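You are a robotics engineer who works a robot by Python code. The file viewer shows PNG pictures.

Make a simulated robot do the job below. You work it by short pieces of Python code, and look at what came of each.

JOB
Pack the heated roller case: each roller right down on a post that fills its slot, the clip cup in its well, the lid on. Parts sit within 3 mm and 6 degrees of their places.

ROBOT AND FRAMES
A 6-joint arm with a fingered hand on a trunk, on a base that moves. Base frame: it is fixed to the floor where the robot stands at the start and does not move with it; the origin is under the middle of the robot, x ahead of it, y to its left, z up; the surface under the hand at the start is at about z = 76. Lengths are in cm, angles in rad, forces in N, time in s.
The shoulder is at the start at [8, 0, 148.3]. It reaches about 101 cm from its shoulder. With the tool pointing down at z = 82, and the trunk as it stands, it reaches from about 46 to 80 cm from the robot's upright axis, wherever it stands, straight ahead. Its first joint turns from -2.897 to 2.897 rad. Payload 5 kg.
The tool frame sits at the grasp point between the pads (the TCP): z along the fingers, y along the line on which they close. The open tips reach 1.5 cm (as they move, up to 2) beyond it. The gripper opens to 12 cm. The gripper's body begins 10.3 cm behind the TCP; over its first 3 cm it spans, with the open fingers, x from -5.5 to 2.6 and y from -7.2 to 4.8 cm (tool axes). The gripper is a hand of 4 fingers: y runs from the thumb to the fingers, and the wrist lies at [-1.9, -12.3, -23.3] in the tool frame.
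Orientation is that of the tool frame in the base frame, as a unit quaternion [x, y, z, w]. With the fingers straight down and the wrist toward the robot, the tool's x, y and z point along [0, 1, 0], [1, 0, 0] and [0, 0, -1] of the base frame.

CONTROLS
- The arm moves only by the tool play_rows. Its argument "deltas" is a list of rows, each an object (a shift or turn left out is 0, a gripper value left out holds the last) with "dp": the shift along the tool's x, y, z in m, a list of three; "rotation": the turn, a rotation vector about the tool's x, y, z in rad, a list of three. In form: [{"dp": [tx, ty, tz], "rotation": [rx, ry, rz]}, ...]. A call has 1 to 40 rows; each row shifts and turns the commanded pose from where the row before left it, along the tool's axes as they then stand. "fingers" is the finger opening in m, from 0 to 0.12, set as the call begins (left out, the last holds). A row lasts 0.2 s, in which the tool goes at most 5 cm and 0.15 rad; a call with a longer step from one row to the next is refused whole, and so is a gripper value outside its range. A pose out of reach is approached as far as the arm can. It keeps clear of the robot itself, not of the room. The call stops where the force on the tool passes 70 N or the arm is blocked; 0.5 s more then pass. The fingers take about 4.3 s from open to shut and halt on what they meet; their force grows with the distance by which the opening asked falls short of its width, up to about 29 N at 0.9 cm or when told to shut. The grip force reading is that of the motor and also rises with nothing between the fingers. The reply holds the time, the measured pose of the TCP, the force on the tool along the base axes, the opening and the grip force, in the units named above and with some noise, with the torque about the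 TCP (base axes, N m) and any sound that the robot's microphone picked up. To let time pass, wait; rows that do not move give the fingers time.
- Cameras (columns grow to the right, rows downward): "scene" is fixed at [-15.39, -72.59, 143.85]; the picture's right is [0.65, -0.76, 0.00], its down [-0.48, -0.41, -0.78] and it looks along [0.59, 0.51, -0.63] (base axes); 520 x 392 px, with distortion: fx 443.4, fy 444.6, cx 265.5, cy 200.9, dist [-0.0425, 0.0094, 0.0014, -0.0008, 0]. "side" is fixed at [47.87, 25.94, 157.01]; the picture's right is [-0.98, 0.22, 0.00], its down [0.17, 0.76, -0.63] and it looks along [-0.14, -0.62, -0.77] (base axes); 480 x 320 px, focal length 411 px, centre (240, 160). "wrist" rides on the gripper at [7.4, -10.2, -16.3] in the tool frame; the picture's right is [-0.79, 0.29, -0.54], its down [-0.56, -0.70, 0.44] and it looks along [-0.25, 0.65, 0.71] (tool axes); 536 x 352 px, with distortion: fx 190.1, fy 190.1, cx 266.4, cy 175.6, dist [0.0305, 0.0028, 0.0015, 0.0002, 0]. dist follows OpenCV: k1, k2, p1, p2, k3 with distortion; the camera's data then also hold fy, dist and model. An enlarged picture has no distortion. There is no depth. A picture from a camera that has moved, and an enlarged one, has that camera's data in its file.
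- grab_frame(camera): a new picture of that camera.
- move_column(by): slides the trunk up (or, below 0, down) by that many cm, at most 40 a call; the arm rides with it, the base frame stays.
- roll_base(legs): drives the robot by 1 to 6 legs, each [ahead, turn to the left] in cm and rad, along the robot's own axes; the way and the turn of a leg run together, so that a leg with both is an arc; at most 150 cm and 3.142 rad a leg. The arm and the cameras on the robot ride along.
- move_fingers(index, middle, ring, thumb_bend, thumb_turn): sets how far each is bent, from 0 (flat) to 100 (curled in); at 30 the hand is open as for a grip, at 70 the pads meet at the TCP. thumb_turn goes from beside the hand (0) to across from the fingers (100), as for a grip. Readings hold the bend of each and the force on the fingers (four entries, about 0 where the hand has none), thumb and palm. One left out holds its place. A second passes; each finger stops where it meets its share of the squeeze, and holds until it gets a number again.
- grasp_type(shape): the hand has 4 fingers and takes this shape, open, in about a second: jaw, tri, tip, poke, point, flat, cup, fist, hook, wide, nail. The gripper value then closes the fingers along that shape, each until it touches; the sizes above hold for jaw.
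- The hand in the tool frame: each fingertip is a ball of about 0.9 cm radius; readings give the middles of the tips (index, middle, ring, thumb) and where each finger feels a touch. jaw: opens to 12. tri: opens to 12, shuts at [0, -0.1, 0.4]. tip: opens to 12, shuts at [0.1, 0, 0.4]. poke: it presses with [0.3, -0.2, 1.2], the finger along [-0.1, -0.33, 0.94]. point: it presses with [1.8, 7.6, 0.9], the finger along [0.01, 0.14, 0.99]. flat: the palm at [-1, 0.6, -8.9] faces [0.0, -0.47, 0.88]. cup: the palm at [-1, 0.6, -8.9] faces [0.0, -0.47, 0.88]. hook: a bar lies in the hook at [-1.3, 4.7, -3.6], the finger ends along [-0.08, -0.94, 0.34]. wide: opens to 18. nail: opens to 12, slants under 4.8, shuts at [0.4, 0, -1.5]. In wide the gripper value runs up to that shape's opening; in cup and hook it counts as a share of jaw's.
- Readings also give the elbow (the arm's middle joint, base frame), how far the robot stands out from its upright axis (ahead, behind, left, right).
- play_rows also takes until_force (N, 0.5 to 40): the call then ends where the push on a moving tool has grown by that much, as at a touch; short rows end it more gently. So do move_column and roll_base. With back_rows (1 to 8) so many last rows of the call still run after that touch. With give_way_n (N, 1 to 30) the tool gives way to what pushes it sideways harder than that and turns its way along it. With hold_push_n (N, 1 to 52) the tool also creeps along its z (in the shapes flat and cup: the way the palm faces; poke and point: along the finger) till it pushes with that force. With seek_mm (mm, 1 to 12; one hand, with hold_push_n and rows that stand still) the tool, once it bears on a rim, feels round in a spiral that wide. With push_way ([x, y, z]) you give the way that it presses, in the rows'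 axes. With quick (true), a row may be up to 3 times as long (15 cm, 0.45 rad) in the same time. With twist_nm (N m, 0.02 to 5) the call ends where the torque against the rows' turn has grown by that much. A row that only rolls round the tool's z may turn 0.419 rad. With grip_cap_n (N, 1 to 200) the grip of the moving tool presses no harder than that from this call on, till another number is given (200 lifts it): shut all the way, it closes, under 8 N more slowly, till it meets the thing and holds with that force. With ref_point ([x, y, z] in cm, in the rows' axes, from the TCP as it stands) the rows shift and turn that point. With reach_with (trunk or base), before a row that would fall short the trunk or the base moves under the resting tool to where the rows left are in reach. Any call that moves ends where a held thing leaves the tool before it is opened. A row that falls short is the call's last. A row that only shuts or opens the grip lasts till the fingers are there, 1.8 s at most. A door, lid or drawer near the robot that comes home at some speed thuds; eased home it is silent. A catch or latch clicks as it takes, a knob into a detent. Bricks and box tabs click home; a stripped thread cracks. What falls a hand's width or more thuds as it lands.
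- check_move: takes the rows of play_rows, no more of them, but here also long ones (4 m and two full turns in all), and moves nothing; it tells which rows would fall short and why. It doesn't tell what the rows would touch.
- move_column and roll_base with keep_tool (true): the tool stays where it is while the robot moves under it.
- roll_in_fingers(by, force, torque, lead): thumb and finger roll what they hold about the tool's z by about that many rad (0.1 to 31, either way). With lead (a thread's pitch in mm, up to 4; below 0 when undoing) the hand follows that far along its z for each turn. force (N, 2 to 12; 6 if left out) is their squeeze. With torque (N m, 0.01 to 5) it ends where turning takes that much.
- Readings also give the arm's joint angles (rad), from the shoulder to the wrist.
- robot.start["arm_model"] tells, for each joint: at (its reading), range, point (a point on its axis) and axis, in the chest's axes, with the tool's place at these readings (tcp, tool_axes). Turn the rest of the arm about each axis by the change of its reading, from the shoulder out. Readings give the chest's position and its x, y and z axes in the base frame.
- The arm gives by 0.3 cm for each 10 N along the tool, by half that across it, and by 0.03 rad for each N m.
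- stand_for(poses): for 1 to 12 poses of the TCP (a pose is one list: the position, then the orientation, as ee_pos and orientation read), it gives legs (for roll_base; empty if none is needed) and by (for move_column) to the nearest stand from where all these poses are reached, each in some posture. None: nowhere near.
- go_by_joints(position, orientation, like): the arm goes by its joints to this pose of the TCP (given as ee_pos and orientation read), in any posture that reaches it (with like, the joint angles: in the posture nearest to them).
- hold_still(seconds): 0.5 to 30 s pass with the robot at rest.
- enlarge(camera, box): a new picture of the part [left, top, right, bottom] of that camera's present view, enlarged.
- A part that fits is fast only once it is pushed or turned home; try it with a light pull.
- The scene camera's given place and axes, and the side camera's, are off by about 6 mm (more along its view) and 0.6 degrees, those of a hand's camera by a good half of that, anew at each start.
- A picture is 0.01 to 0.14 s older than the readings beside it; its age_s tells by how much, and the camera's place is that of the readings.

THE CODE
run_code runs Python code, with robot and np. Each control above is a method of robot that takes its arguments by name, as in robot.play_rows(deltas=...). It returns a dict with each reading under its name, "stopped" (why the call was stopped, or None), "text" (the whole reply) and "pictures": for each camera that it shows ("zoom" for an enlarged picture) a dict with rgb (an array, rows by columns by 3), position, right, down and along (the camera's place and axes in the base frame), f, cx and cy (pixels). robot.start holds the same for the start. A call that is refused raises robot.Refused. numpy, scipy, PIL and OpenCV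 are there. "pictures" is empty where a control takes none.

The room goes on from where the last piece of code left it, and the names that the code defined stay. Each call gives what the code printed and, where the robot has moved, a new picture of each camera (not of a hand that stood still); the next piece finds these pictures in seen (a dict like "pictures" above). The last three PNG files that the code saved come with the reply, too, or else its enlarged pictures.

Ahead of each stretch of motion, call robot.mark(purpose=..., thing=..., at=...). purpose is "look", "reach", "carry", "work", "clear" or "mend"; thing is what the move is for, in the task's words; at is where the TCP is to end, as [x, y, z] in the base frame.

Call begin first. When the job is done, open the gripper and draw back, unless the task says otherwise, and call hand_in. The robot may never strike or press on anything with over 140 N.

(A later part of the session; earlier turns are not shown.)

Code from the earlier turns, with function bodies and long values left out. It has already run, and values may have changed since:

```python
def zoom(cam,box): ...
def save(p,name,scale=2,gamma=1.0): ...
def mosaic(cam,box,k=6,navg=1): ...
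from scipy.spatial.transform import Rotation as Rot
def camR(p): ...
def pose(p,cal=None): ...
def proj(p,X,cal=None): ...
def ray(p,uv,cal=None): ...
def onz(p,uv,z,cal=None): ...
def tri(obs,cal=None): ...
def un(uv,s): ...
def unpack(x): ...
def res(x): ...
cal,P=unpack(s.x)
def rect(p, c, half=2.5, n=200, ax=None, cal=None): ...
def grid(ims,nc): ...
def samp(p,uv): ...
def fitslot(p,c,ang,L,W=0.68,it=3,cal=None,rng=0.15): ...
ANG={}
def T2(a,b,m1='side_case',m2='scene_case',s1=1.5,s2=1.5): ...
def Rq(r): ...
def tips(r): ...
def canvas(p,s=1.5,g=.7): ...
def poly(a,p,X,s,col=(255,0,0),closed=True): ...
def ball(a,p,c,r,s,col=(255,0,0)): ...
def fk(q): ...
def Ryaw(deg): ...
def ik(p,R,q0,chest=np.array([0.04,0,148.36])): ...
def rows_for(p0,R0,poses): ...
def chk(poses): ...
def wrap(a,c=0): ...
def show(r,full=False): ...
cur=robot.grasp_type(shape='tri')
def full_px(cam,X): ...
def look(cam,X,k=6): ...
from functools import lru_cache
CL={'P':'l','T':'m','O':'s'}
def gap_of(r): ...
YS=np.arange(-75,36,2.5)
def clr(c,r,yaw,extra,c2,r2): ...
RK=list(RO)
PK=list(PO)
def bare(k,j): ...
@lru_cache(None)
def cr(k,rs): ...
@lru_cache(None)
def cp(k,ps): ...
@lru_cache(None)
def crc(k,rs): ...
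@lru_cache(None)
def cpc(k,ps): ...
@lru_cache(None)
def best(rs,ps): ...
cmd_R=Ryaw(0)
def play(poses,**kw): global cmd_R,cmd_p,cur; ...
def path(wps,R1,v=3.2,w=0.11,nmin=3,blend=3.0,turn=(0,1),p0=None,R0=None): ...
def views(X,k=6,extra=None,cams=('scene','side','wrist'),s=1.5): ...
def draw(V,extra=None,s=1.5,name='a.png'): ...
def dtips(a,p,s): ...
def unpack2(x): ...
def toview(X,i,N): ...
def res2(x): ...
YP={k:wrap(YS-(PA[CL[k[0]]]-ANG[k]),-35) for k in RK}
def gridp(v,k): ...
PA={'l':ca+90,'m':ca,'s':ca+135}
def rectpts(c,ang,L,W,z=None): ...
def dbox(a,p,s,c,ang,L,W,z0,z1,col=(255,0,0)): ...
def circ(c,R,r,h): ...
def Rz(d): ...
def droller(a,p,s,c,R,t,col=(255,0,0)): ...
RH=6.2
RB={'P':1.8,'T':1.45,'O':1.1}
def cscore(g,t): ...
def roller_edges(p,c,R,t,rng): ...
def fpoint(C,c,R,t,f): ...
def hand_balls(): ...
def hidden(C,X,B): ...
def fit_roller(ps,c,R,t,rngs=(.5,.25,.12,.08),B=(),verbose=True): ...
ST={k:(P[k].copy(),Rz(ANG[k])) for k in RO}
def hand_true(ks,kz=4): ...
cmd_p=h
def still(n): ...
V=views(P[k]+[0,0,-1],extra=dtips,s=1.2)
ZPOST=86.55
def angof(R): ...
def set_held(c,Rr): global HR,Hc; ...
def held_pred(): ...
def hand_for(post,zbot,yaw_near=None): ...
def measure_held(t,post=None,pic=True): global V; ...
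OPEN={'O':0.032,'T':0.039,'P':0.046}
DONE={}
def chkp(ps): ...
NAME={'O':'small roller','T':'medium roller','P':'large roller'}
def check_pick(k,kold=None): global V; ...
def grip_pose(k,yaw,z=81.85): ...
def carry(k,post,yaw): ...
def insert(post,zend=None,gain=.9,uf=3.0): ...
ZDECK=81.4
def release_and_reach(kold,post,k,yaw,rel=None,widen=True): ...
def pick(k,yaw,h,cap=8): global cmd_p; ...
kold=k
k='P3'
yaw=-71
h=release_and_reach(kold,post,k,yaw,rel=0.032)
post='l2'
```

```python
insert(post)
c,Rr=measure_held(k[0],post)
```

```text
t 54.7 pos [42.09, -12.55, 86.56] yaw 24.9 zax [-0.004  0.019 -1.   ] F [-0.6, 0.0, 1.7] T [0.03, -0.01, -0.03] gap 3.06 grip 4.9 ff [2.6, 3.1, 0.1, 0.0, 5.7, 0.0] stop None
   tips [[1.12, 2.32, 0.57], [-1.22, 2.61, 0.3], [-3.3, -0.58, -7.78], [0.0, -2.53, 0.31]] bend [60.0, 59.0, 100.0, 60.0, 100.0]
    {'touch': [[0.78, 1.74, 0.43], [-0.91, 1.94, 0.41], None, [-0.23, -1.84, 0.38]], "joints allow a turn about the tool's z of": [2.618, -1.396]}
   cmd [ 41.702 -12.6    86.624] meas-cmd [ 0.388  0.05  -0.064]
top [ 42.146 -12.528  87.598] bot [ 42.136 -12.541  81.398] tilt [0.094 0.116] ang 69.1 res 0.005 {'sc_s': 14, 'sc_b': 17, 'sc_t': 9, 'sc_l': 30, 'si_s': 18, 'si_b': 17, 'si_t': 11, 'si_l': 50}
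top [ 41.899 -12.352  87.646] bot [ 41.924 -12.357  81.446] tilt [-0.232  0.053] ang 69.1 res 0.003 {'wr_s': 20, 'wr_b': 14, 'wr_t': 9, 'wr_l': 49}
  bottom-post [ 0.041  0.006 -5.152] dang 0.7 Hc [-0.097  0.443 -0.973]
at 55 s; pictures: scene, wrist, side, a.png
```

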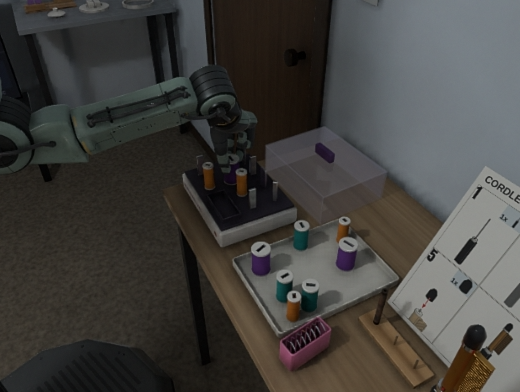

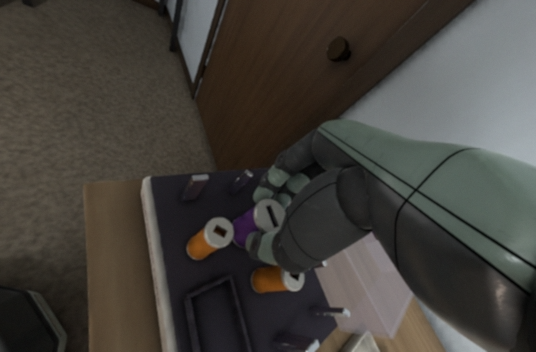

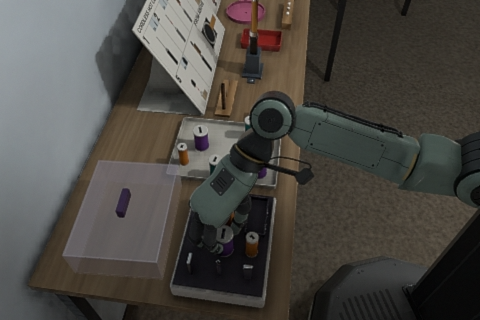

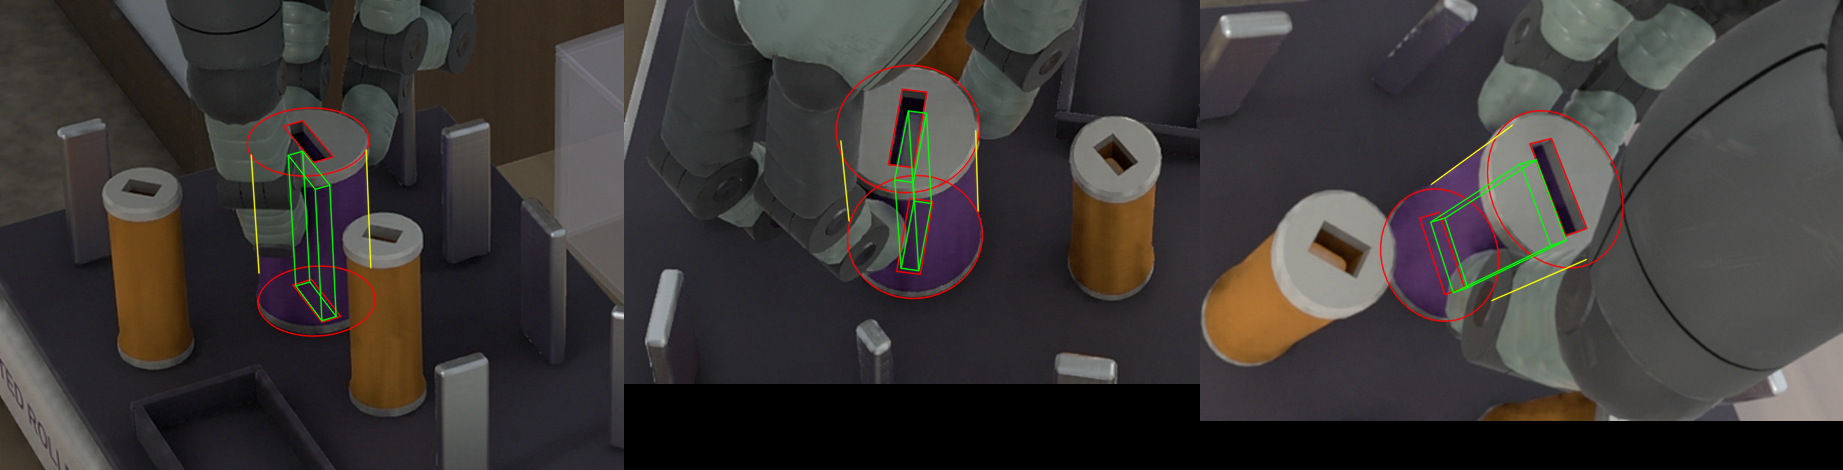

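```python
@lru_cache(None)
def best2(rs,ps):
    if not rs: return np.zeros(len(YS)),None
    bv=np.full(len(YS),1e9);arg=[None]*len(YS)
    for k_ in rs:
        for p_ in ps:
            if CL[k_[0]]!=p_[0]: continue
            yp=YP[k_]
            c_=10*np.maximum(0,.9-cr(k_,rs))**2+(np.maximum(0,yp-15)/10)**2+(np.maximum(0,-85-yp)/10)**2+10*np.maximum(0,.9-cp(p_,ps))**2+(np.maximum(0,-55-YS)/20)**2+(np.maximum(0,YS-25)/10)**2+np.abs(YS-yp)/100
            c_=c_+best2(tuple(j for j in rs if j!=k_),tuple(j for j in ps if j!=p_))[0]
            T=c_[None,:]+np.abs(YS[:,None]-yp[None,:])/100;i=T.argmin(1);v=T.min(1)
            for a in np.where(v<bv)[0]: bv[a]=v[a];arg[a]=(k_,p_,i[a])
    return bv,arg
rs=tuple(j for j in RK if j not in('O1','O4','P3'));ps=tuple(j for j in PK if j not in('s2','s3','l2'));i=int(np.argmin(abs(YS-25)));SEQ=[]
while rs:
    k_,p_,i=best2(rs,ps)[1][i];SEQ.append((k_,p_,round(float(YP[k_][i]),1),float(YS[i])));print(SEQ[-1],'%.2f %.2f'%(cr(k_,rs)[i],cp(p_,ps)[i]))
    rs=tuple(j for j in rs if j!=k_);ps=tuple(j for j in ps if j!=p_)
```

```text
('T2', 'm1', 16.0, 7.5) 0.95 0.89
('O2', 's1', -24.7, 20.0) 3.15 1.30
('T1', 'm2', 17.5, -62.5) 5.00 0.85
('T3', 'm3', -63.1, -30.0) 1.83 1.51
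('P2', 'l1', -34.0, -55.0) 5.00 1.01
('O3', 's4', -58.4, 10.0) 5.00 0.95
('P1', 'l3', -43.5, 25.0) 5.00 1.22
at 55 s; pictures: none, as the robot has not moved
```

```python
def nxt():
    global k,kold,post,yaw,pyaw,h
    kold=k;pold=post;k,post,yaw,pyaw=SEQ.pop(0)
    h=release_and_reach(kold,pold,k,yaw,rel={'O':.032,'T':.038,'P':.044}[kold[0]])
cmd_p=(cmd_p+np.array(cur['ee_pos']))/2
nxt()
```

```text
t 56.2 pos [42.09, -12.56, 86.52] yaw 24.9 zax [-0.004  0.019 -1.   ] F [-0.6, 0.3, -1.0] T [-0.01, 0.01, 0.01] gap 4.34 grip 0.0 ff [0.0, 0.1, 0.1, 0.0, 0.0, 0.0] stop None
   tips [[1.05, 3.06, 0.51], [-1.14, 3.1, 0.4], [-3.31, -0.76, -6.58], [0.01, -3.18, 0.41]] bend [55.0, 56.0, 96.0, 56.0, 100.0]
    {'mean force': [0.03, 0.21, 0.39], "joints allow a turn about the tool's z of": [2.618, -1.396]}
   cmd [ 41.896 -12.575  86.592] meas-cmd [ 0.194  0.015 -0.072]
t 60.0 pos [26.97, -40.67, 84.82] yaw 16.1 zax [-0.002  0.001 -1.   ] F [0.1, 0.0, 0.1] T [0.0, -0.01, 0.02] gap 4.34 grip 0.0 ff [0.1, 0.0, 0.0, 0.1, 0.0, 0.0] stop None
   tips [[1.05, 3.06, 0.51], [-1.14, 3.1, 0.4], [-3.33, -0.76, -6.5], [0.01, -3.18, 0.41]] bend [55.0, 56.0, 95.0, 56.0, 100.0]
    {"joints allow a turn about the tool's z of": [4.014, -1.745]}
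   cmd [ 26.931 -40.862  84.8  ] meas-cmd [0.039 0.192 0.02 ]
expected [ 27.008 -40.84   82.691] -13.023751533706692
top [ 27.009 -40.842  82.695] bot [ 27.003 -40.853  76.495] tilt [0.058 0.096] ang -12.3 res 0.010 {'sc_s': 24, 'sc_b': 16, 'sc_t': 7, 'sc_l': 28, 'si_s': 35, 'si_b': 17, 'si_t': 11, 'si_l': 40}
placed P3 [ 42.095 -12.546  87.6  ] 68.40996906635046
top [ 42.13  -12.544  87.591] bot [ 42.128 -12.557  81.391] tilt [0.014 0.12 ] ang 69.4 res 0.009 {'sc_s': 29, 'sc_t': 16, 'sc_l': 50, 'si_s': 36, 'si_b': 19, 'si_t': 14, 'si_l': 50}
hand true [ 27.189 -40.754  84.853] true-meas [ 0.219 -0.084  0.033  0.001  0.001  0.001] true-cmd [0.257 0.108 0.053] {'T2': 93, 'T3': 0, 'O3': 65, 'P1': 125, 'T1': 120} res 0.008
at 60 s; pictures: scene, wrist, side, a.png
```

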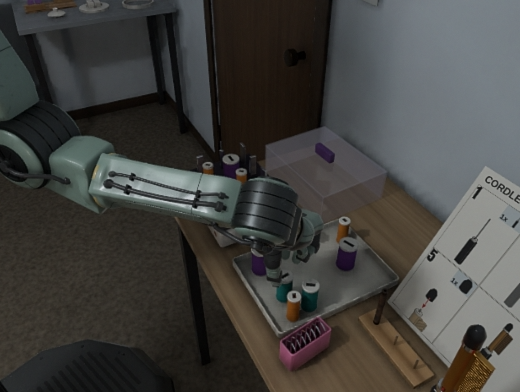

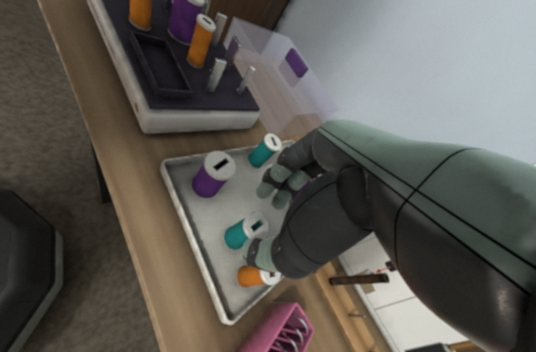

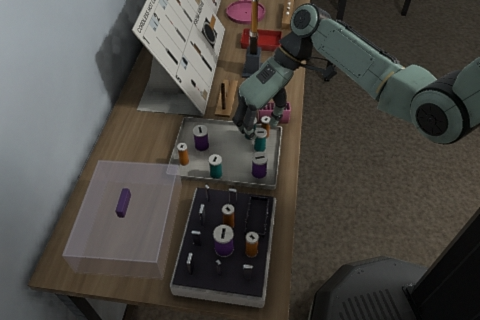

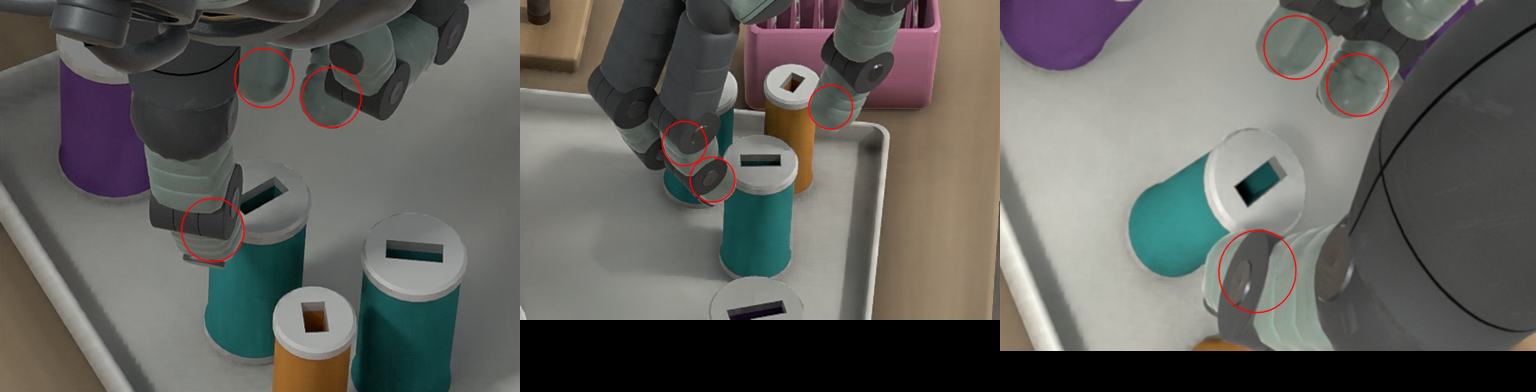

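```python
c,Rr=pick(k,yaw,h)
c,Rr=carry(k,post,pyaw)
```

```text
t 60.9 pos [26.84, -40.96, 81.99] yaw 16.1 zax [ 0.002 -0.001 -1.   ] F [-0.9, 0.0, 0.5] T [0.02, -0.02, 0.0] gap 3.95 grip 0.0 ff [0.0, 0.1, 0.0, 0.0, 0.1, 0.0] stop None
   tips [[1.11, 2.95, 0.5], [-1.23, 2.9, 0.47], [-3.33, -0.76, -6.5], [0.07, -2.97, 0.31]] bend [57.0, 57.0, 95.0, 57.0, 100.0]
    {"joints allow a turn about the tool's z of": [3.84, -1.222]}
   cmd [ 26.931 -40.862  81.85 ] meas-cmd [-0.091 -0.098  0.14 ]
t 62.4 pos [26.84, -40.94, 81.98] yaw 16.1 zax [-0.001 -0.002 -1.   ] F [0.7, 0.0, -0.2] T [0.02, -0.02, 0.01] gap 2.37 grip 6.0 ff [3.5, 2.2, 0.1, 0.0, 5.5, 0.0] stop None
   tips [[1.2, 1.91, 0.48], [-1.06, 2.08, 0.47], [-3.39, -0.87, -6.99], [-0.03, -2.27, 0.35]] bend [63.0, 62.0, 98.0, 61.0, 100.0]
    {'mean force': [0.16, 0.15, 0.17], 'touch': [[0.68, 1.28, 0.51], [-0.85, 1.34, 0.38], None, [-0.01, -1.53, 0.31]], "joints allow a turn about the tool's z of": [3.84, -1.222]}
   cmd [ 26.931 -40.862  81.85 ] meas-cmd [-0.091 -0.078  0.13 ]
top [ 26.856 -40.911  82.716] bot [ 26.761 -40.952  76.517] tilt [0.883 0.38 ] ang -10.6 res 0.007 {'sc_s': 15, 'sc_b': 17, 'sc_t': 7, 'sc_l': 22, 'si_s': 21, 'si_b': 21, 'si_t': 7, 'si_l': 35}
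top [ 26.681 -40.866  82.719] bot [ 26.601 -40.922  76.52 ] tilt [0.733 0.514] ang -10.0 res 0.004 {'wr_s': 20, 'wr_b': 23, 'wr_t': 8, 'wr_l': 38}
t 65.6 pos [38.06, -22.71, 92.54] yaw 4.6 zax [-0.004  0.001 -1.   ] F [1.1, -0.5, -0.4] T [0.04, -0.02, 0.01] gap 2.26 grip 7.8 ff [4.2, 2.5, 0.0, 0.0, 7.4, 0.0] stop None
   tips [[1.23, 1.91, 0.47], [-1.06, 2.11, 0.44], [-3.29, -0.5, -7.83], [-0.03, -2.25, 0.43]] bend [63.0, 62.0, 100.0, 62.0, 100.0]
    {'touch': [[0.88, 1.32, 0.43], [-0.81, 1.51, 0.42], None, [-0.02, -1.47, 0.48]], "joints allow a turn about the tool's z of": [2.094, -1.047]}
   cmd [ 38.134 -22.735  92.484] meas-cmd [-0.074  0.025  0.056]
top [ 38.132 -22.726  93.28 ] bot [ 38.144 -22.814  87.081] tilt [-0.109  0.81 ] ang -21.3 res 0.007 {'sc_s': 30, 'sc_b': 23, 'sc_t': 9, 'sc_l': 15, 'si_s': 20, 'si_b': 24, 'si_t': 10, 'si_l': 39}
top [ 38.104 -22.682  93.213] bot [ 38.14  -22.776  87.014] tilt [-0.335  0.871] ang -20.8 res 0.004 {'wr_s': 20, 'wr_b': 21, 'wr_t': 8, 'wr_l': 40}
  bottom-post [ 0.093 -0.047  0.531] dang 0.8 Hc [ 0.008 -0.001 -0.796]
at 66 s; pictures: scene, wrist, side, a.png
```

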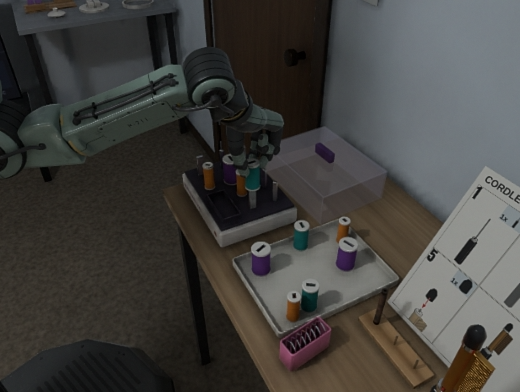

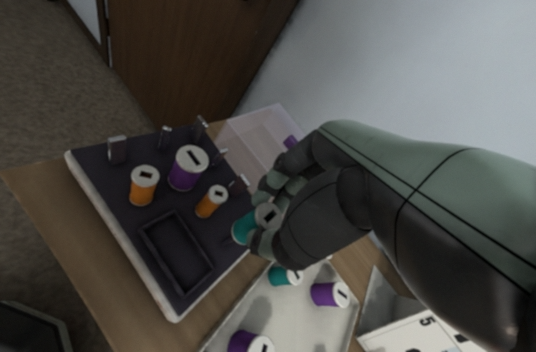

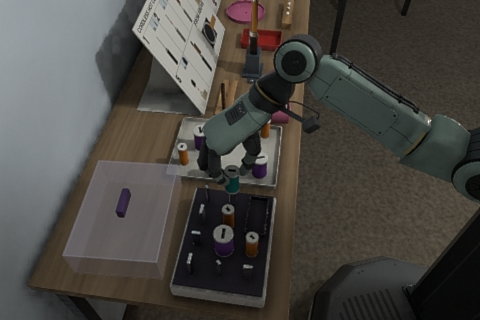

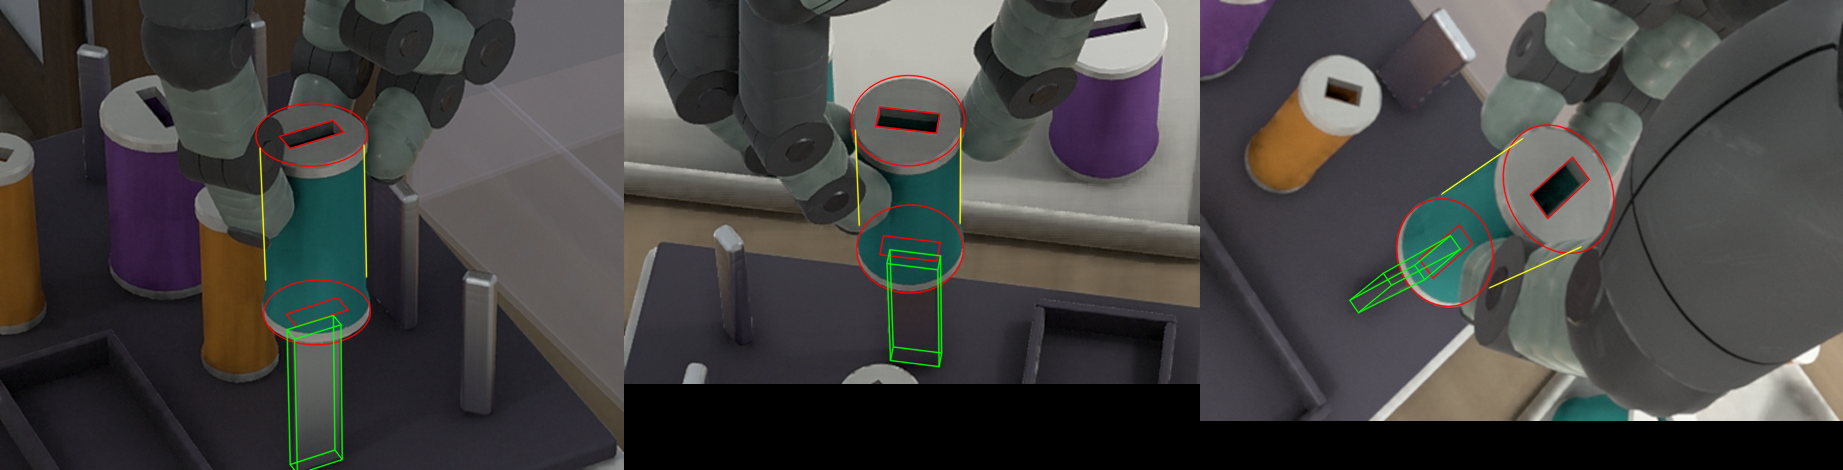

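```python
def seat():
    global cmd_p
    insert(post)
    c,Rr=measure_held(k[0],post)
    assert c[2]-RH<ZDECK+.15 and np.linalg.norm(c[:2]-P[post][:2])<.25,'not seated'
    cmd_p=(cmd_p+np.array(cur['ee_pos']))/2
def show(r,full=False):
    R=Rq(r); yaw=np.degrees(np.arctan2(R[1,1],R[0,1]))
    print('t',r['t'],'pos',r['ee_pos'],'yaw %.1f'%yaw,'F',r['wrist_force'],'gap',r['finger_gap'],'ff',r['finger forces'],'stop',r['stopped'])
    ex={k:v for k,v in r.items() if k not in robot.start and not k.startswith(('joints allow','touch','stopped'))}
    if ex: print('   ',ex)
seat();nxt()
```

```text
t 69.0 pos [37.99, -22.79, 86.79] yaw 3.7 F [0.2, 1.6, 0.5] gap 2.3 ff [6.0, 3.0, 0.0, 0.1, 7.8, 0.0] stop None
   cmd [ 38.059 -22.761  86.704] meas-cmd [-0.069 -0.029  0.086]
top [ 37.995 -22.781  87.603] bot [ 38.039 -22.789  81.403] tilt [-0.408  0.071] ang -23.2 res 0.006 {'sc_s': 29, 'sc_b': 23, 'sc_t': 9, 'sc_l': 11, 'si_s': 18, 'si_b': 10, 'si_t': 10, 'si_l': 40}
top [ 37.963 -22.563  87.496] bot [ 38.036 -22.613  81.297] tilt [-0.673  0.463] ang -23.1 res 0.004 {'wr_s': 20, 'wr_b': 22, 'wr_t': 8, 'wr_l': 36}
  bottom-post [-0.011 -0.021 -5.147] dang -1.5 Hc [-0.004 -0.066 -0.899]
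t 70.4 pos [38.0, -22.69, 86.76] yaw 3.7 F [-0.9, 0.7, -0.5] gap 3.74 ff [0.1, 0.0, 0.1, 0.1, 0.1, 0.0] stop None
    {'mean force': [0.2, 0.4, 0.43]}
   cmd [ 38.025 -22.776  86.747] meas-cmd [-0.025  0.086  0.013]
t 73.2 pos [46.74, -40.64, 84.7] yaw -24.6 F [0.1, -0.1, 0.0] gap 3.7 ff [0.0, 0.0, 0.0, 0.0, 0.0, 0.0] stop None
   cmd [ 46.637 -40.649  84.8  ] meas-cmd [ 0.103  0.009 -0.1  ]
expected [ 46.71  -40.682  82.691] 68.81602043478186
top [ 46.706 -40.677  82.692] bot [ 46.708 -40.683  76.492] tilt [-0.024  0.057] ang 68.5 res 0.009 {'sc_s': 44, 'sc_b': 7, 'sc_t': 14, 'sc_l': 30, 'si_s': 39, 'si_b': 24, 'si_t': 12, 'si_l': 30}
placed T2 [ 38.05  -22.767  87.6  ] -21.59003093364954
top [ 38.008 -22.78   87.599] bot [ 38.022 -22.761  81.399] tilt [-0.125 -0.172] ang -22.8 res 0.005 {'sc_s': 46, 'sc_b': 23, 'sc_t': 14, 'sc_l': 40, 'si_s': 39, 'si_b': 9, 'si_t': 14, 'si_l': 40}
hand true [ 46.602 -40.819  84.776] true-meas [-0.138 -0.179  0.076  0.002 -0.    -0.001] true-cmd [-0.035 -0.17  -0.024] {'O2': 96, 'P2': 79, 'T1': 90} res 0.006
at 73 s; pictures: scene, wrist, side, a.png
```

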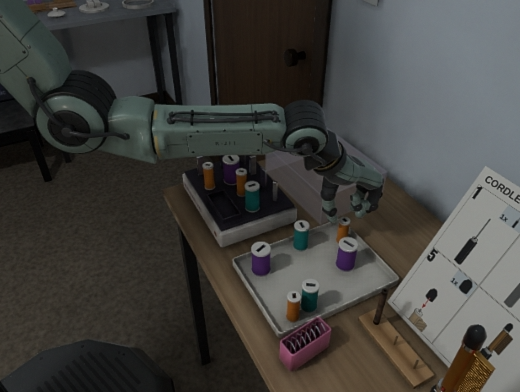

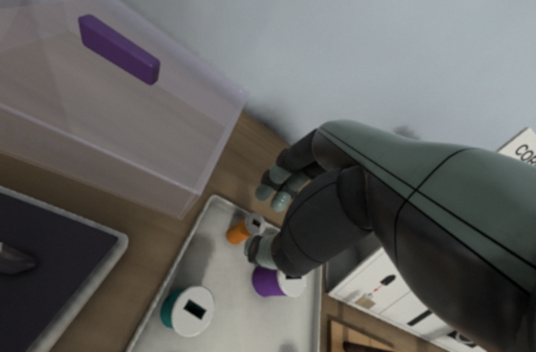

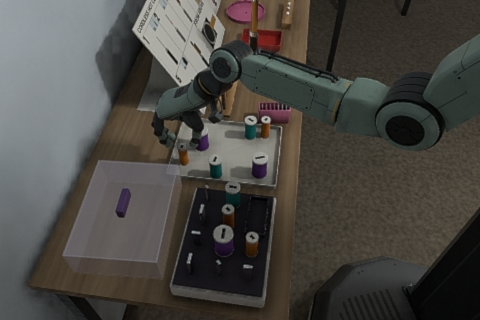

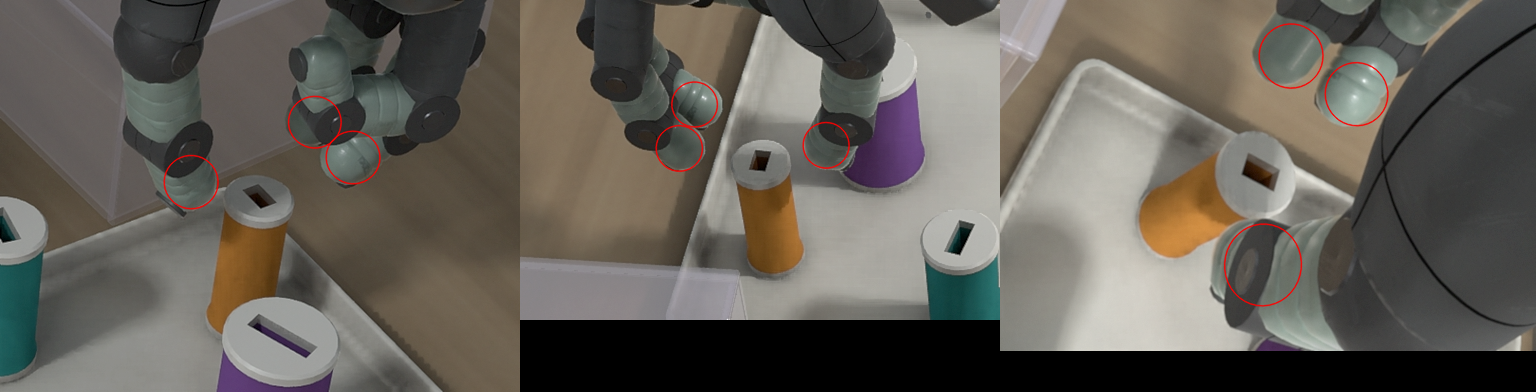

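```python
c,Rr=pick(k,yaw,h)
c,Rr=carry(k,post,pyaw)
```

```text
t 74.3 pos [46.61, -40.51, 81.98] yaw -24.6 F [0.5, -0.5, 0.1] gap 3.25 ff [0.0, 0.1, 0.1, 0.0, 0.1, 0.0] stop None
   cmd [ 46.637 -40.649  81.85 ] meas-cmd [-0.027  0.139  0.13 ]
t 75.8 pos [46.6, -40.5, 81.98] yaw -24.6 F [-0.1, -0.2, 0.2] gap 1.61 ff [2.4, 3.4, 0.1, 0.0, 5.5, 0.0] stop None
    {'mean force': [0.12, -0.05, 0.18]}
   cmd [ 46.637 -40.649  81.85 ] meas-cmd [-0.037  0.149  0.13 ]
top [ 46.553 -40.581  82.718] bot [ 46.466 -40.442  76.52 ] tilt [ 0.806 -1.282] ang 65.9 res 0.009 {'sc_s': 27, 'sc_b': 10, 'sc_t': 10, 'sc_l': 12, 'si_s': 23, 'si_b': 24, 'si_t': 10, 'si_l': 30}
top [ 46.624 -40.461  82.591] bot [ 46.535 -40.342  76.393] tilt [ 0.824 -1.095] ang 66.2 res 0.005 {'wr_s': 21, 'wr_b': 24, 'wr_t': 7, 'wr_l': 30}
t 79.5 pos [43.19, -24.61, 92.42] yaw 22.4 F [-0.6, 0.3, 0.0] gap 1.67 ff [3.4, 4.9, 0.0, 0.1, 8.0, 0.0] stop None
   cmd [ 43.268 -24.774  92.482] meas-cmd [-0.078  0.164 -0.062]
top [ 43.26  -24.693  93.37 ] bot [ 43.214 -24.619  87.17 ] tilt [ 0.425 -0.685] ang 113.0 res 0.006 {'sc_s': 30, 'sc_b': 24, 'sc_t': 4, 'sc_l': 8, 'si_s': 21, 'si_b': 22, 'si_t': 8, 'si_l': 30}
top [ 43.078 -24.564  93.27 ] bot [ 43.077 -24.509  87.07 ] tilt [ 0.006 -0.506] ang 112.6 res 0.006 {'wr_s': 21, 'wr_b': 23, 'wr_t': 7, 'wr_l': 30}
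  bottom-post [0.053 0.171 0.62 ] dang -0.8 Hc [ 0.078  0.024 -0.887]
at 79 s; pictures: scene, wrist, side, a.png
```

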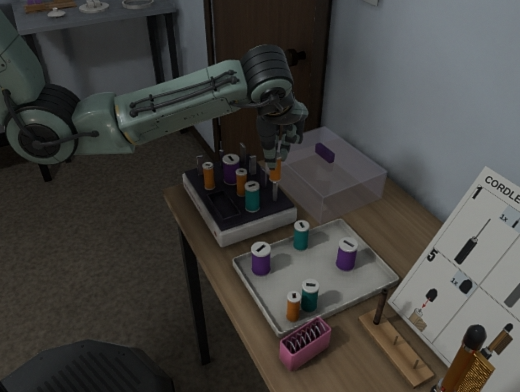

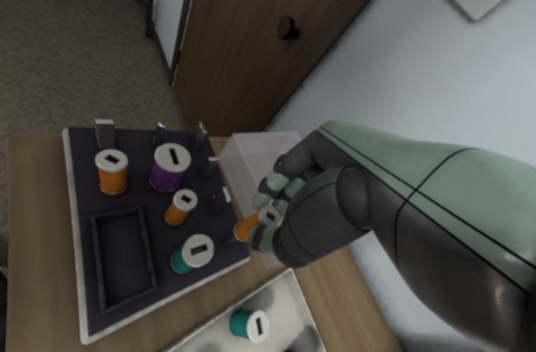

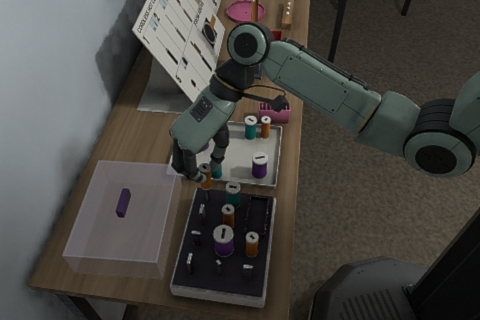

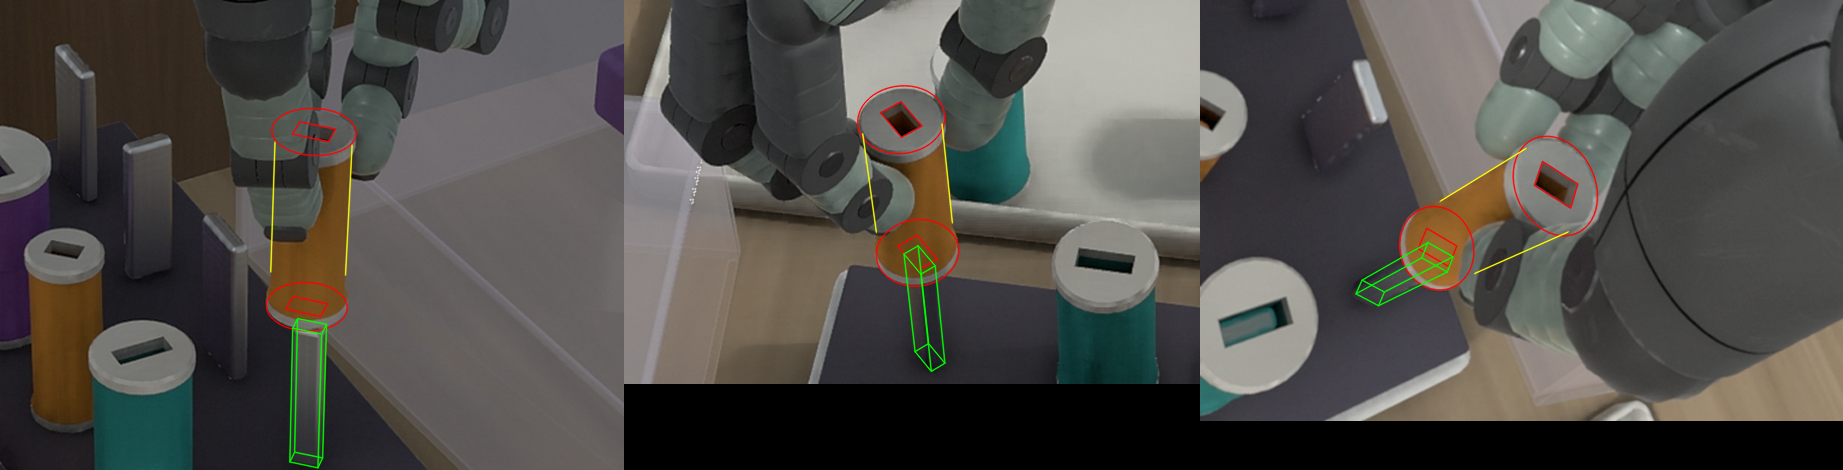

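```python
seat();nxt()
```

```text
t 82.7 pos [43.15, -24.83, 86.76] yaw 22.8 F [0.3, 0.4, 1.3] gap 1.67 ff [3.4, 5.2, 0.0, 0.0, 8.1, 0.1] stop None
   cmd [ 43.185 -24.871  86.614] meas-cmd [-0.035  0.041  0.146]
top [ 43.133 -24.77   87.607] bot [ 43.153 -24.781  81.407] tilt [-0.183  0.105] ang 113.2 res 0.005 {'sc_s': 29, 'sc_b': 24, 'sc_t': 4, 'sc_l': 3, 'si_s': 21, 'si_b': 23, 'si_t': 8, 'si_l': 30}
top [ 42.999 -24.78   87.529] bot [ 43.085 -24.81   81.33 ] tilt [-0.801  0.282] ang 113.2 res 0.005 {'wr_s': 21, 'wr_b': 14, 'wr_t': 7, 'wr_l': 30}
  bottom-post [-0.008  0.008 -5.143] dang -0.2 Hc [ 0.101 -0.006 -0.995]
t 84.2 pos [43.11, -24.77, 86.64] yaw 22.8 F [-0.2, -0.2, 0.3] gap 3.26 ff [0.0, 0.1, 0.1, 0.1, 0.1, 0.0] stop None
    {'mean force': [0.4, 0.18, 0.8]}
   cmd [ 43.168 -24.85   86.687] meas-cmd [-0.058  0.08  -0.047]
t 86.5 pos [39.42, -34.89, 84.82] yaw 17.7 F [0.2, -0.4, 0.1] gap 3.79 ff [0.0, 0.1, 0.0, 0.1, 0.0, 0.1] stop None
   cmd [ 39.588 -34.967  84.8  ] meas-cmd [-0.168  0.077  0.02 ]
expected [ 39.664 -34.942  82.691] 58.54640212483273
top [ 39.669 -34.936  82.696] bot [ 39.669 -34.933  76.496] tilt [ 0.005 -0.025] ang 58.7 res 0.008 {'sc_s': 36, 'sc_b': 24, 'sc_t': 7, 'sc_l': 18, 'si_s': 35, 'si_b': 17, 'si_t': 12, 'si_l': 40}
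placed O2 [ 43.161 -24.79   87.6  ] 113.40996906635046
top [ 43.121 -24.749  87.603] bot [ 43.12  -24.747  81.403] tilt [ 0.008 -0.015] ang 114.0 res 0.007 {'sc_s': 46, 'sc_b': 24, 'sc_t': 12, 'sc_l': 9, 'si_s': 42, 'si_b': 24, 'si_t': 12, 'si_l': 30}
hand true [ 39.468 -34.975  84.984] true-meas [ 0.048 -0.085  0.164  0.002  0.002 -0.001] true-cmd [-0.12  -0.008  0.184] {'T1': 96, 'P2': 88, 'P1': 64} res 0.006
at 86 s; pictures: scene, wrist, side, a.png
```

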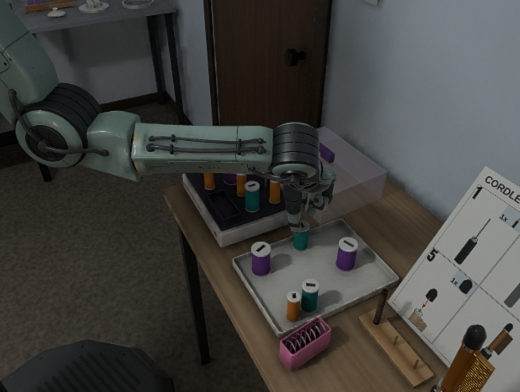

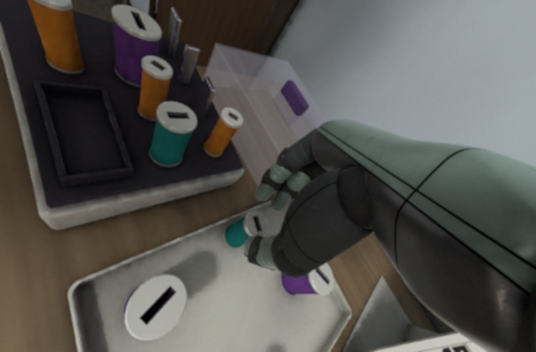

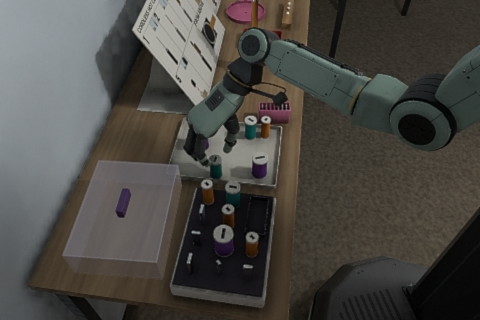

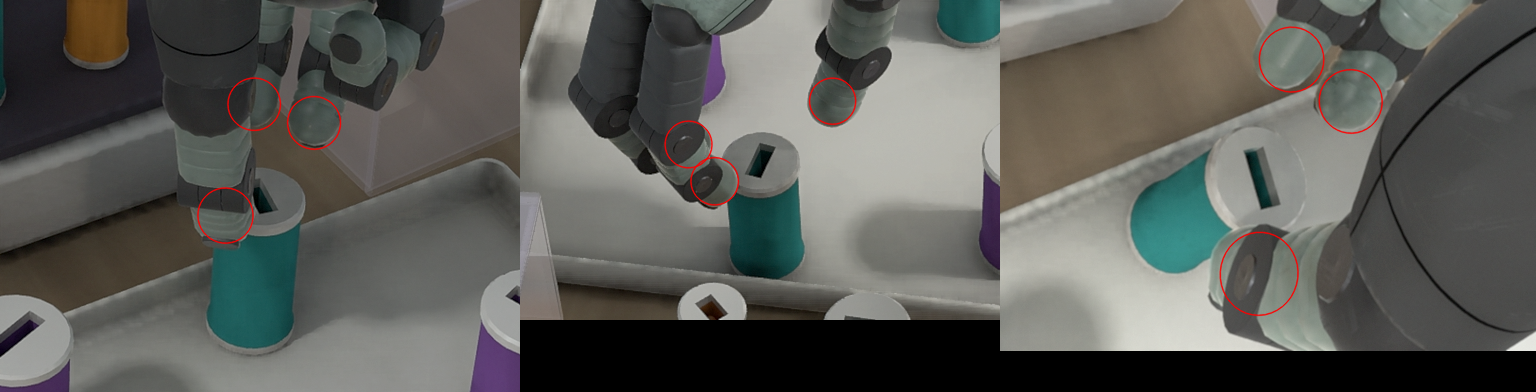

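```python
c,Rr=pick(k,yaw,h)
c,Rr=carry(k,post,pyaw)
```

```text
t 87.6 pos [39.72, -34.98, 81.8] yaw 17.7 F [0.4, 0.3, 0.1] gap 3.79 ff [0.0, 0.1, 0.0, 0.1, 0.1, 0.0] stop None
   cmd [ 39.588 -34.967  81.85 ] meas-cmd [ 0.132 -0.013 -0.05 ]
t 89.1 pos [39.7, -34.97, 81.75] yaw 17.7 F [-0.1, 0.7, -0.2] gap 2.47 ff [2.0, 2.9, 0.0, 0.0, 4.5, 0.1] stop None
    {'mean force': [-0.03, 0.13, 0.04]}
   cmd [ 39.588 -34.967  81.85 ] meas-cmd [ 0.112 -0.003 -0.1  ]
top [ 39.739 -34.865  82.722] bot [ 39.677 -34.899  76.523] tilt [0.571 0.319] ang 56.4 res 0.006 {'sc_s': 23, 'sc_b': 24, 'sc_t': 6, 'si_s': 20, 'si_b': 14, 'si_t': 12, 'si_l': 40}
top [ 39.547 -34.779  82.788] bot [ 39.526 -34.835  76.589] tilt [0.197 0.514] ang 56.7 res 0.004 {'wr_s': 20, 'wr_b': 22, 'wr_t': 8, 'wr_l': 40}
t 94.6 pos [47.2, -14.39, 92.28] yaw -60.7 F [-0.6, -0.3, -0.9] gap 2.43 ff [2.4, 3.7, 0.1, 0.1, 6.4, 0.1] stop None
   cmd [ 47.076 -14.442  92.478] meas-cmd [ 0.124  0.052 -0.198]
top [ 47.127 -14.547  93.456] bot [ 47.173 -14.387  87.258] tilt [-0.424 -1.478] ang -20.7 res 0.006 {'sc_s': 27, 'sc_b': 23, 'sc_t': 15, 'sc_l': 21, 'si_s': 11, 'si_b': 4, 'si_t': 5, 'si_l': 9}
top [ 47.305 -14.496  93.4  ] bot [ 47.313 -14.385  87.201] tilt [-0.068 -1.028] ang -21.3 res 0.006 {'wr_s': 18, 'wr_b': 23, 'wr_t': 8, 'wr_l': 38}
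  bottom-post [-0.033  0.182  0.708] dang 0.3 Hc [-0.007  0.116 -0.979]
at 95 s; pictures: scene, wrist, side, a.png
```

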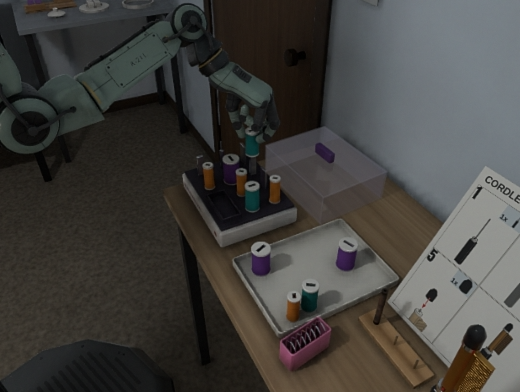

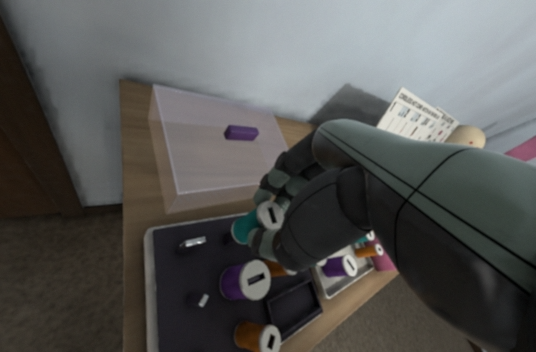

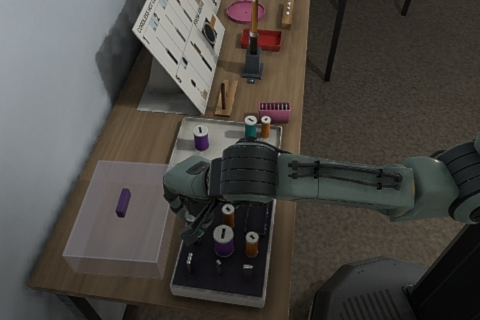

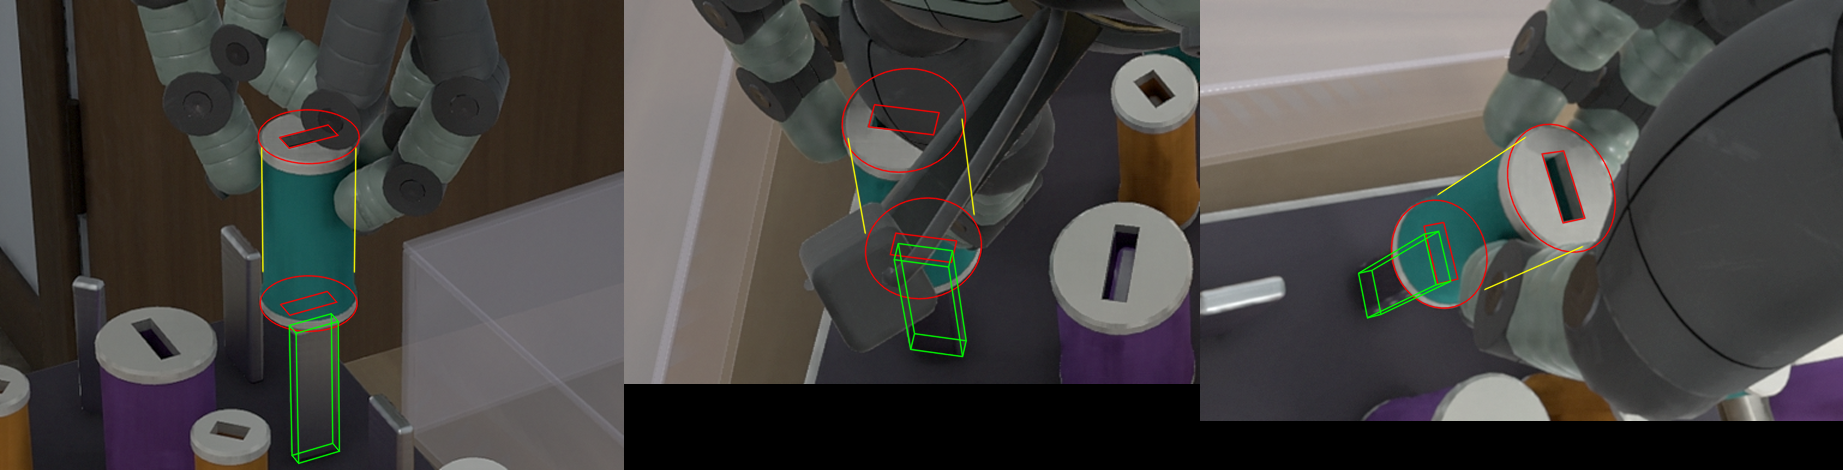

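```python
seat();nxt()
```

```text
t 97.9 pos [47.26, -14.5, 86.59] yaw -61.3 F [1.2, -1.3, 1.6] gap 2.39 ff [4.0, 4.7, 0.1, 0.0, 7.0, 0.0] stop None
   cmd [ 47.14  -14.484  86.52 ] meas-cmd [ 0.12  -0.016  0.07 ]
top [ 47.173 -14.481  87.595] bot [ 47.195 -14.454  81.395] tilt [-0.198 -0.251] ang -21.2 res 0.006 {'sc_s': 25, 'sc_b': 24, 'sc_t': 15, 'sc_l': 17, 'si_s': 19, 'si_b': 1, 'si_t': 9}
top [ 47.516 -14.331  87.568] bot [ 47.498 -14.376  81.368] tilt [0.17  0.416] ang -21.5 res 0.004 {'wr_s': 21, 'wr_b': 22, 'wr_t': 8, 'wr_l': 39}
  bottom-post [-0.011  0.115 -5.155] dang 0.1 Hc [ 0.012  0.032 -1.075]
t 99.4 pos [47.28, -14.46, 86.38] yaw -61.3 F [0.4, 0.4, 0.5] gap 3.94 ff [0.0, 0.0, 0.0, 0.0, 0.1, 0.1] stop None
    {'mean force': [0.1, -0.16, 1.31]}
   cmd [ 47.2   -14.492  86.555] meas-cmd [ 0.08   0.032 -0.175]
t 103.6 pos [28.84, -44.73, 84.66] yaw -63.2 F [0.0, -0.2, -0.4] gap 3.94 ff [0.1, 0.0, 0.1, 0.1, 0.0, 0.1] stop None
   cmd [ 28.983 -44.842  84.8  ] meas-cmd [-0.143  0.112 -0.14 ]
expected [ 29.019 -44.913  82.691] -54.602639629886845
top [ 28.359 -45.601  82.687] bot [ 28.353 -45.616  76.487] tilt [0.049 0.134] ang -54.9 res 0.008 {'sc_s': 42, 'sc_b': 21, 'sc_t': 14, 'sc_l': 40, 'si_s': 33, 'si_b': 23, 'si_t': 9, 'si_l': 32}
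placed T1 [ 47.206 -14.569  87.6  ] -21.59003093364954
top [ 47.189 -14.429  87.731] bot [ 47.189 -14.463  81.531] tilt [0.008 0.321] ang -21.5 res 0.003 {'si_s': 36, 'si_b': 23, 'si_t': 14, 'si_l': 40}
code21:41: RuntimeWarning: invalid value encountered in sqrt
  if f[0]=='s': ca_=r/D;return c-z*f[2]+r*(ca_*e1+f[1]*np.sqrt(1-ca_**2)*e2),z
hand true [ 28.598 -44.759  84.785] true-meas [-0.242 -0.029  0.125  0.003 -0.001 -0.001] true-cmd [-0.385  0.083 -0.015] {'T3': 4, 'O3': 37, 'P1': 50, 'P2': 128} res 0.008
at 104 s; pictures: scene, wrist, side, a.png
```

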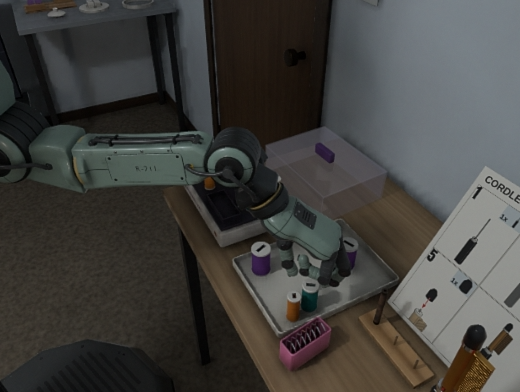

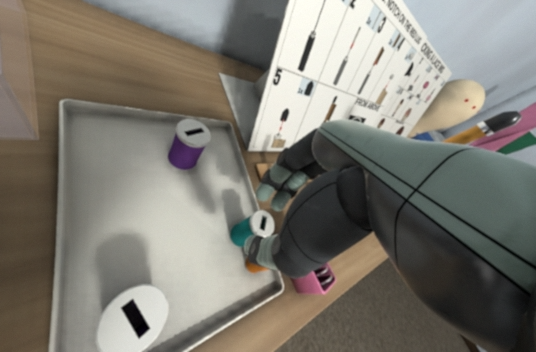

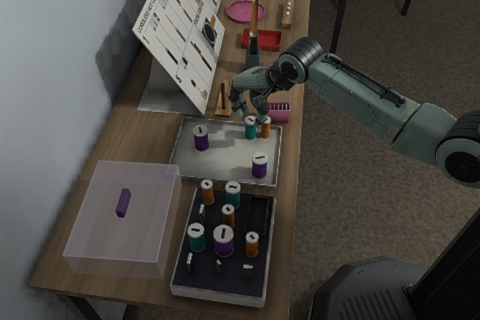

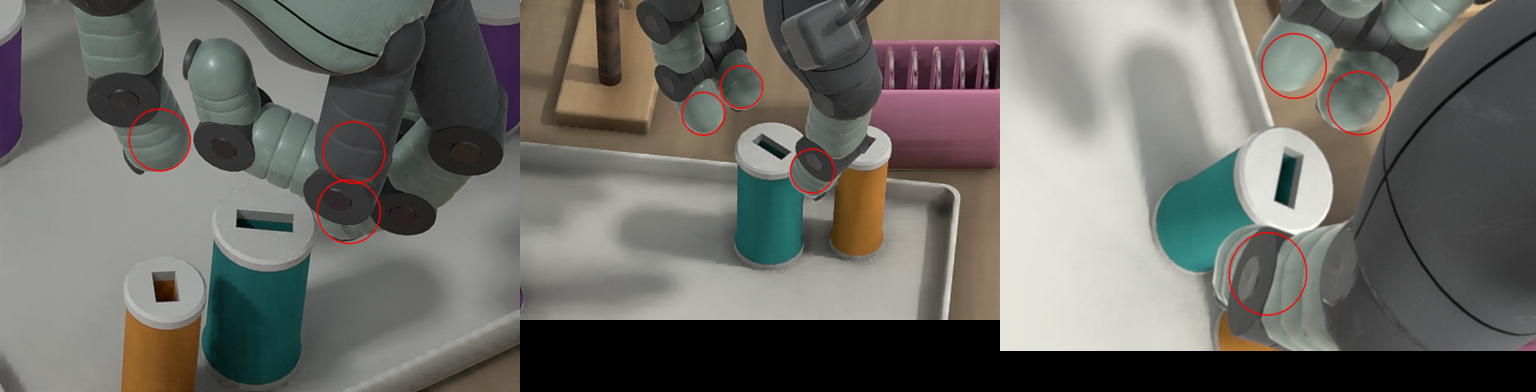

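```python
c,Rr=fit_roller([V['scene'],V['side']],[28.359,-45.601,82.687],Rz(ANG[k]),k[0],B=hand_balls())
P[k]=c;ANG[k]=angof(Rr);ST[k]=(c,Rz(ANG[k]))
h=hand_true(['T3','P2','O3'])
yaw=-68;pyaw=-35;print('clear',clr(P[k],RB['T'],np.array([yaw]),1.3,P['O3'],1.2),clr(P[post],RB['T'],np.array([pyaw]),1.2,P['l2'],1.9),clr(P[post],RB['T'],np.array([pyaw]),1.2,P['s3'],1.2))
c,Rr=pick(k,yaw,h)
c,Rr=carry(k,post,pyaw)
```

```text
top [ 28.358 -45.601  82.687] bot [ 28.353 -45.616  76.487] tilt [0.05  0.134] ang -54.9 res 0.008 {'sc_s': 42, 'sc_b': 21, 'sc_t': 14, 'sc_l': 40, 'si_s': 33, 'si_b': 23, 'si_t': 9, 'si_l': 32}
hand true [ 28.585 -44.747  84.795] true-meas [-0.255 -0.017  0.135  0.002 -0.002 -0.001] true-cmd [-0.398  0.095 -0.005] {'T3': 92, 'P2': 128, 'O3': 37} res 0.007
clear [1.146] [1.593] [2.249]
t 104.7 pos [28.54, -45.6, 81.75] yaw -68.1 F [0.3, -0.3, -0.2] gap 3.94 ff [0.0, 0.0, 0.0, 0.0, 0.0, 0.0] stop None
   cmd [ 28.329 -45.527  81.85 ] meas-cmd [ 0.211 -0.073 -0.1  ]
t 106.4 pos [28.54, -45.61, 81.77] yaw -68.0 F [0.4, -0.3, 0.5] gap 2.32 ff [2.1, 2.9, 0.1, 0.0, 4.6, 0.0] stop None
    {'mean force': [0.23, 0.02, 0.19]}
   cmd [ 28.329 -45.527  81.85 ] meas-cmd [ 0.211 -0.083 -0.08 ]
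top [ 28.361 -45.511  82.704] bot [ 28.348 -45.541  76.504] tilt [0.115 0.28 ] ang -55.8 res 0.007 {'sc_s': 21, 'sc_b': 24, 'sc_t': 7, 'si_s': 21, 'si_b': 23, 'si_t': 9, 'si_l': 39}
top [ 28.598 -45.502  82.608] bot [ 28.574 -45.53   76.408] tilt [0.227 0.258] ang -55.7 res 0.004 {'wr_s': 20, 'wr_b': 22, 'wr_t': 8, 'wr_l': 40}
t 111.1 pos [39.33, -5.51, 92.54] yaw -33.9 F [-0.3, 0.2, -0.3] gap 2.49 ff [2.4, 4.6, 0.1, 0.0, 7.1, 0.0] stop None
   cmd [38.989 -5.445 92.496] meas-cmd [ 0.341 -0.065  0.044]
top [39.176 -5.647 93.506] bot [39.179 -5.558 87.306] tilt [-0.027 -0.818] ang -21.3 res 0.007 {'sc_s': 29, 'sc_b': 23, 'sc_t': 14, 'sc_l': 40, 'si_s': 6, 'si_b': 21, 'si_t': 12, 'si_l': 40}
top [39.268 -5.542 93.484] bot [39.293 -5.499 87.284] tilt [-0.23 -0.4 ] ang -20.9 res 0.003 {'wr_s': 19, 'wr_b': 22, 'wr_t': 8, 'wr_l': 40}
  bottom-post [ 0.172 -0.145  0.756] dang 0.6 Hc [-0.064  0.267 -1.01 ]
at 111 s; pictures: scene, wrist, side, a.png
```

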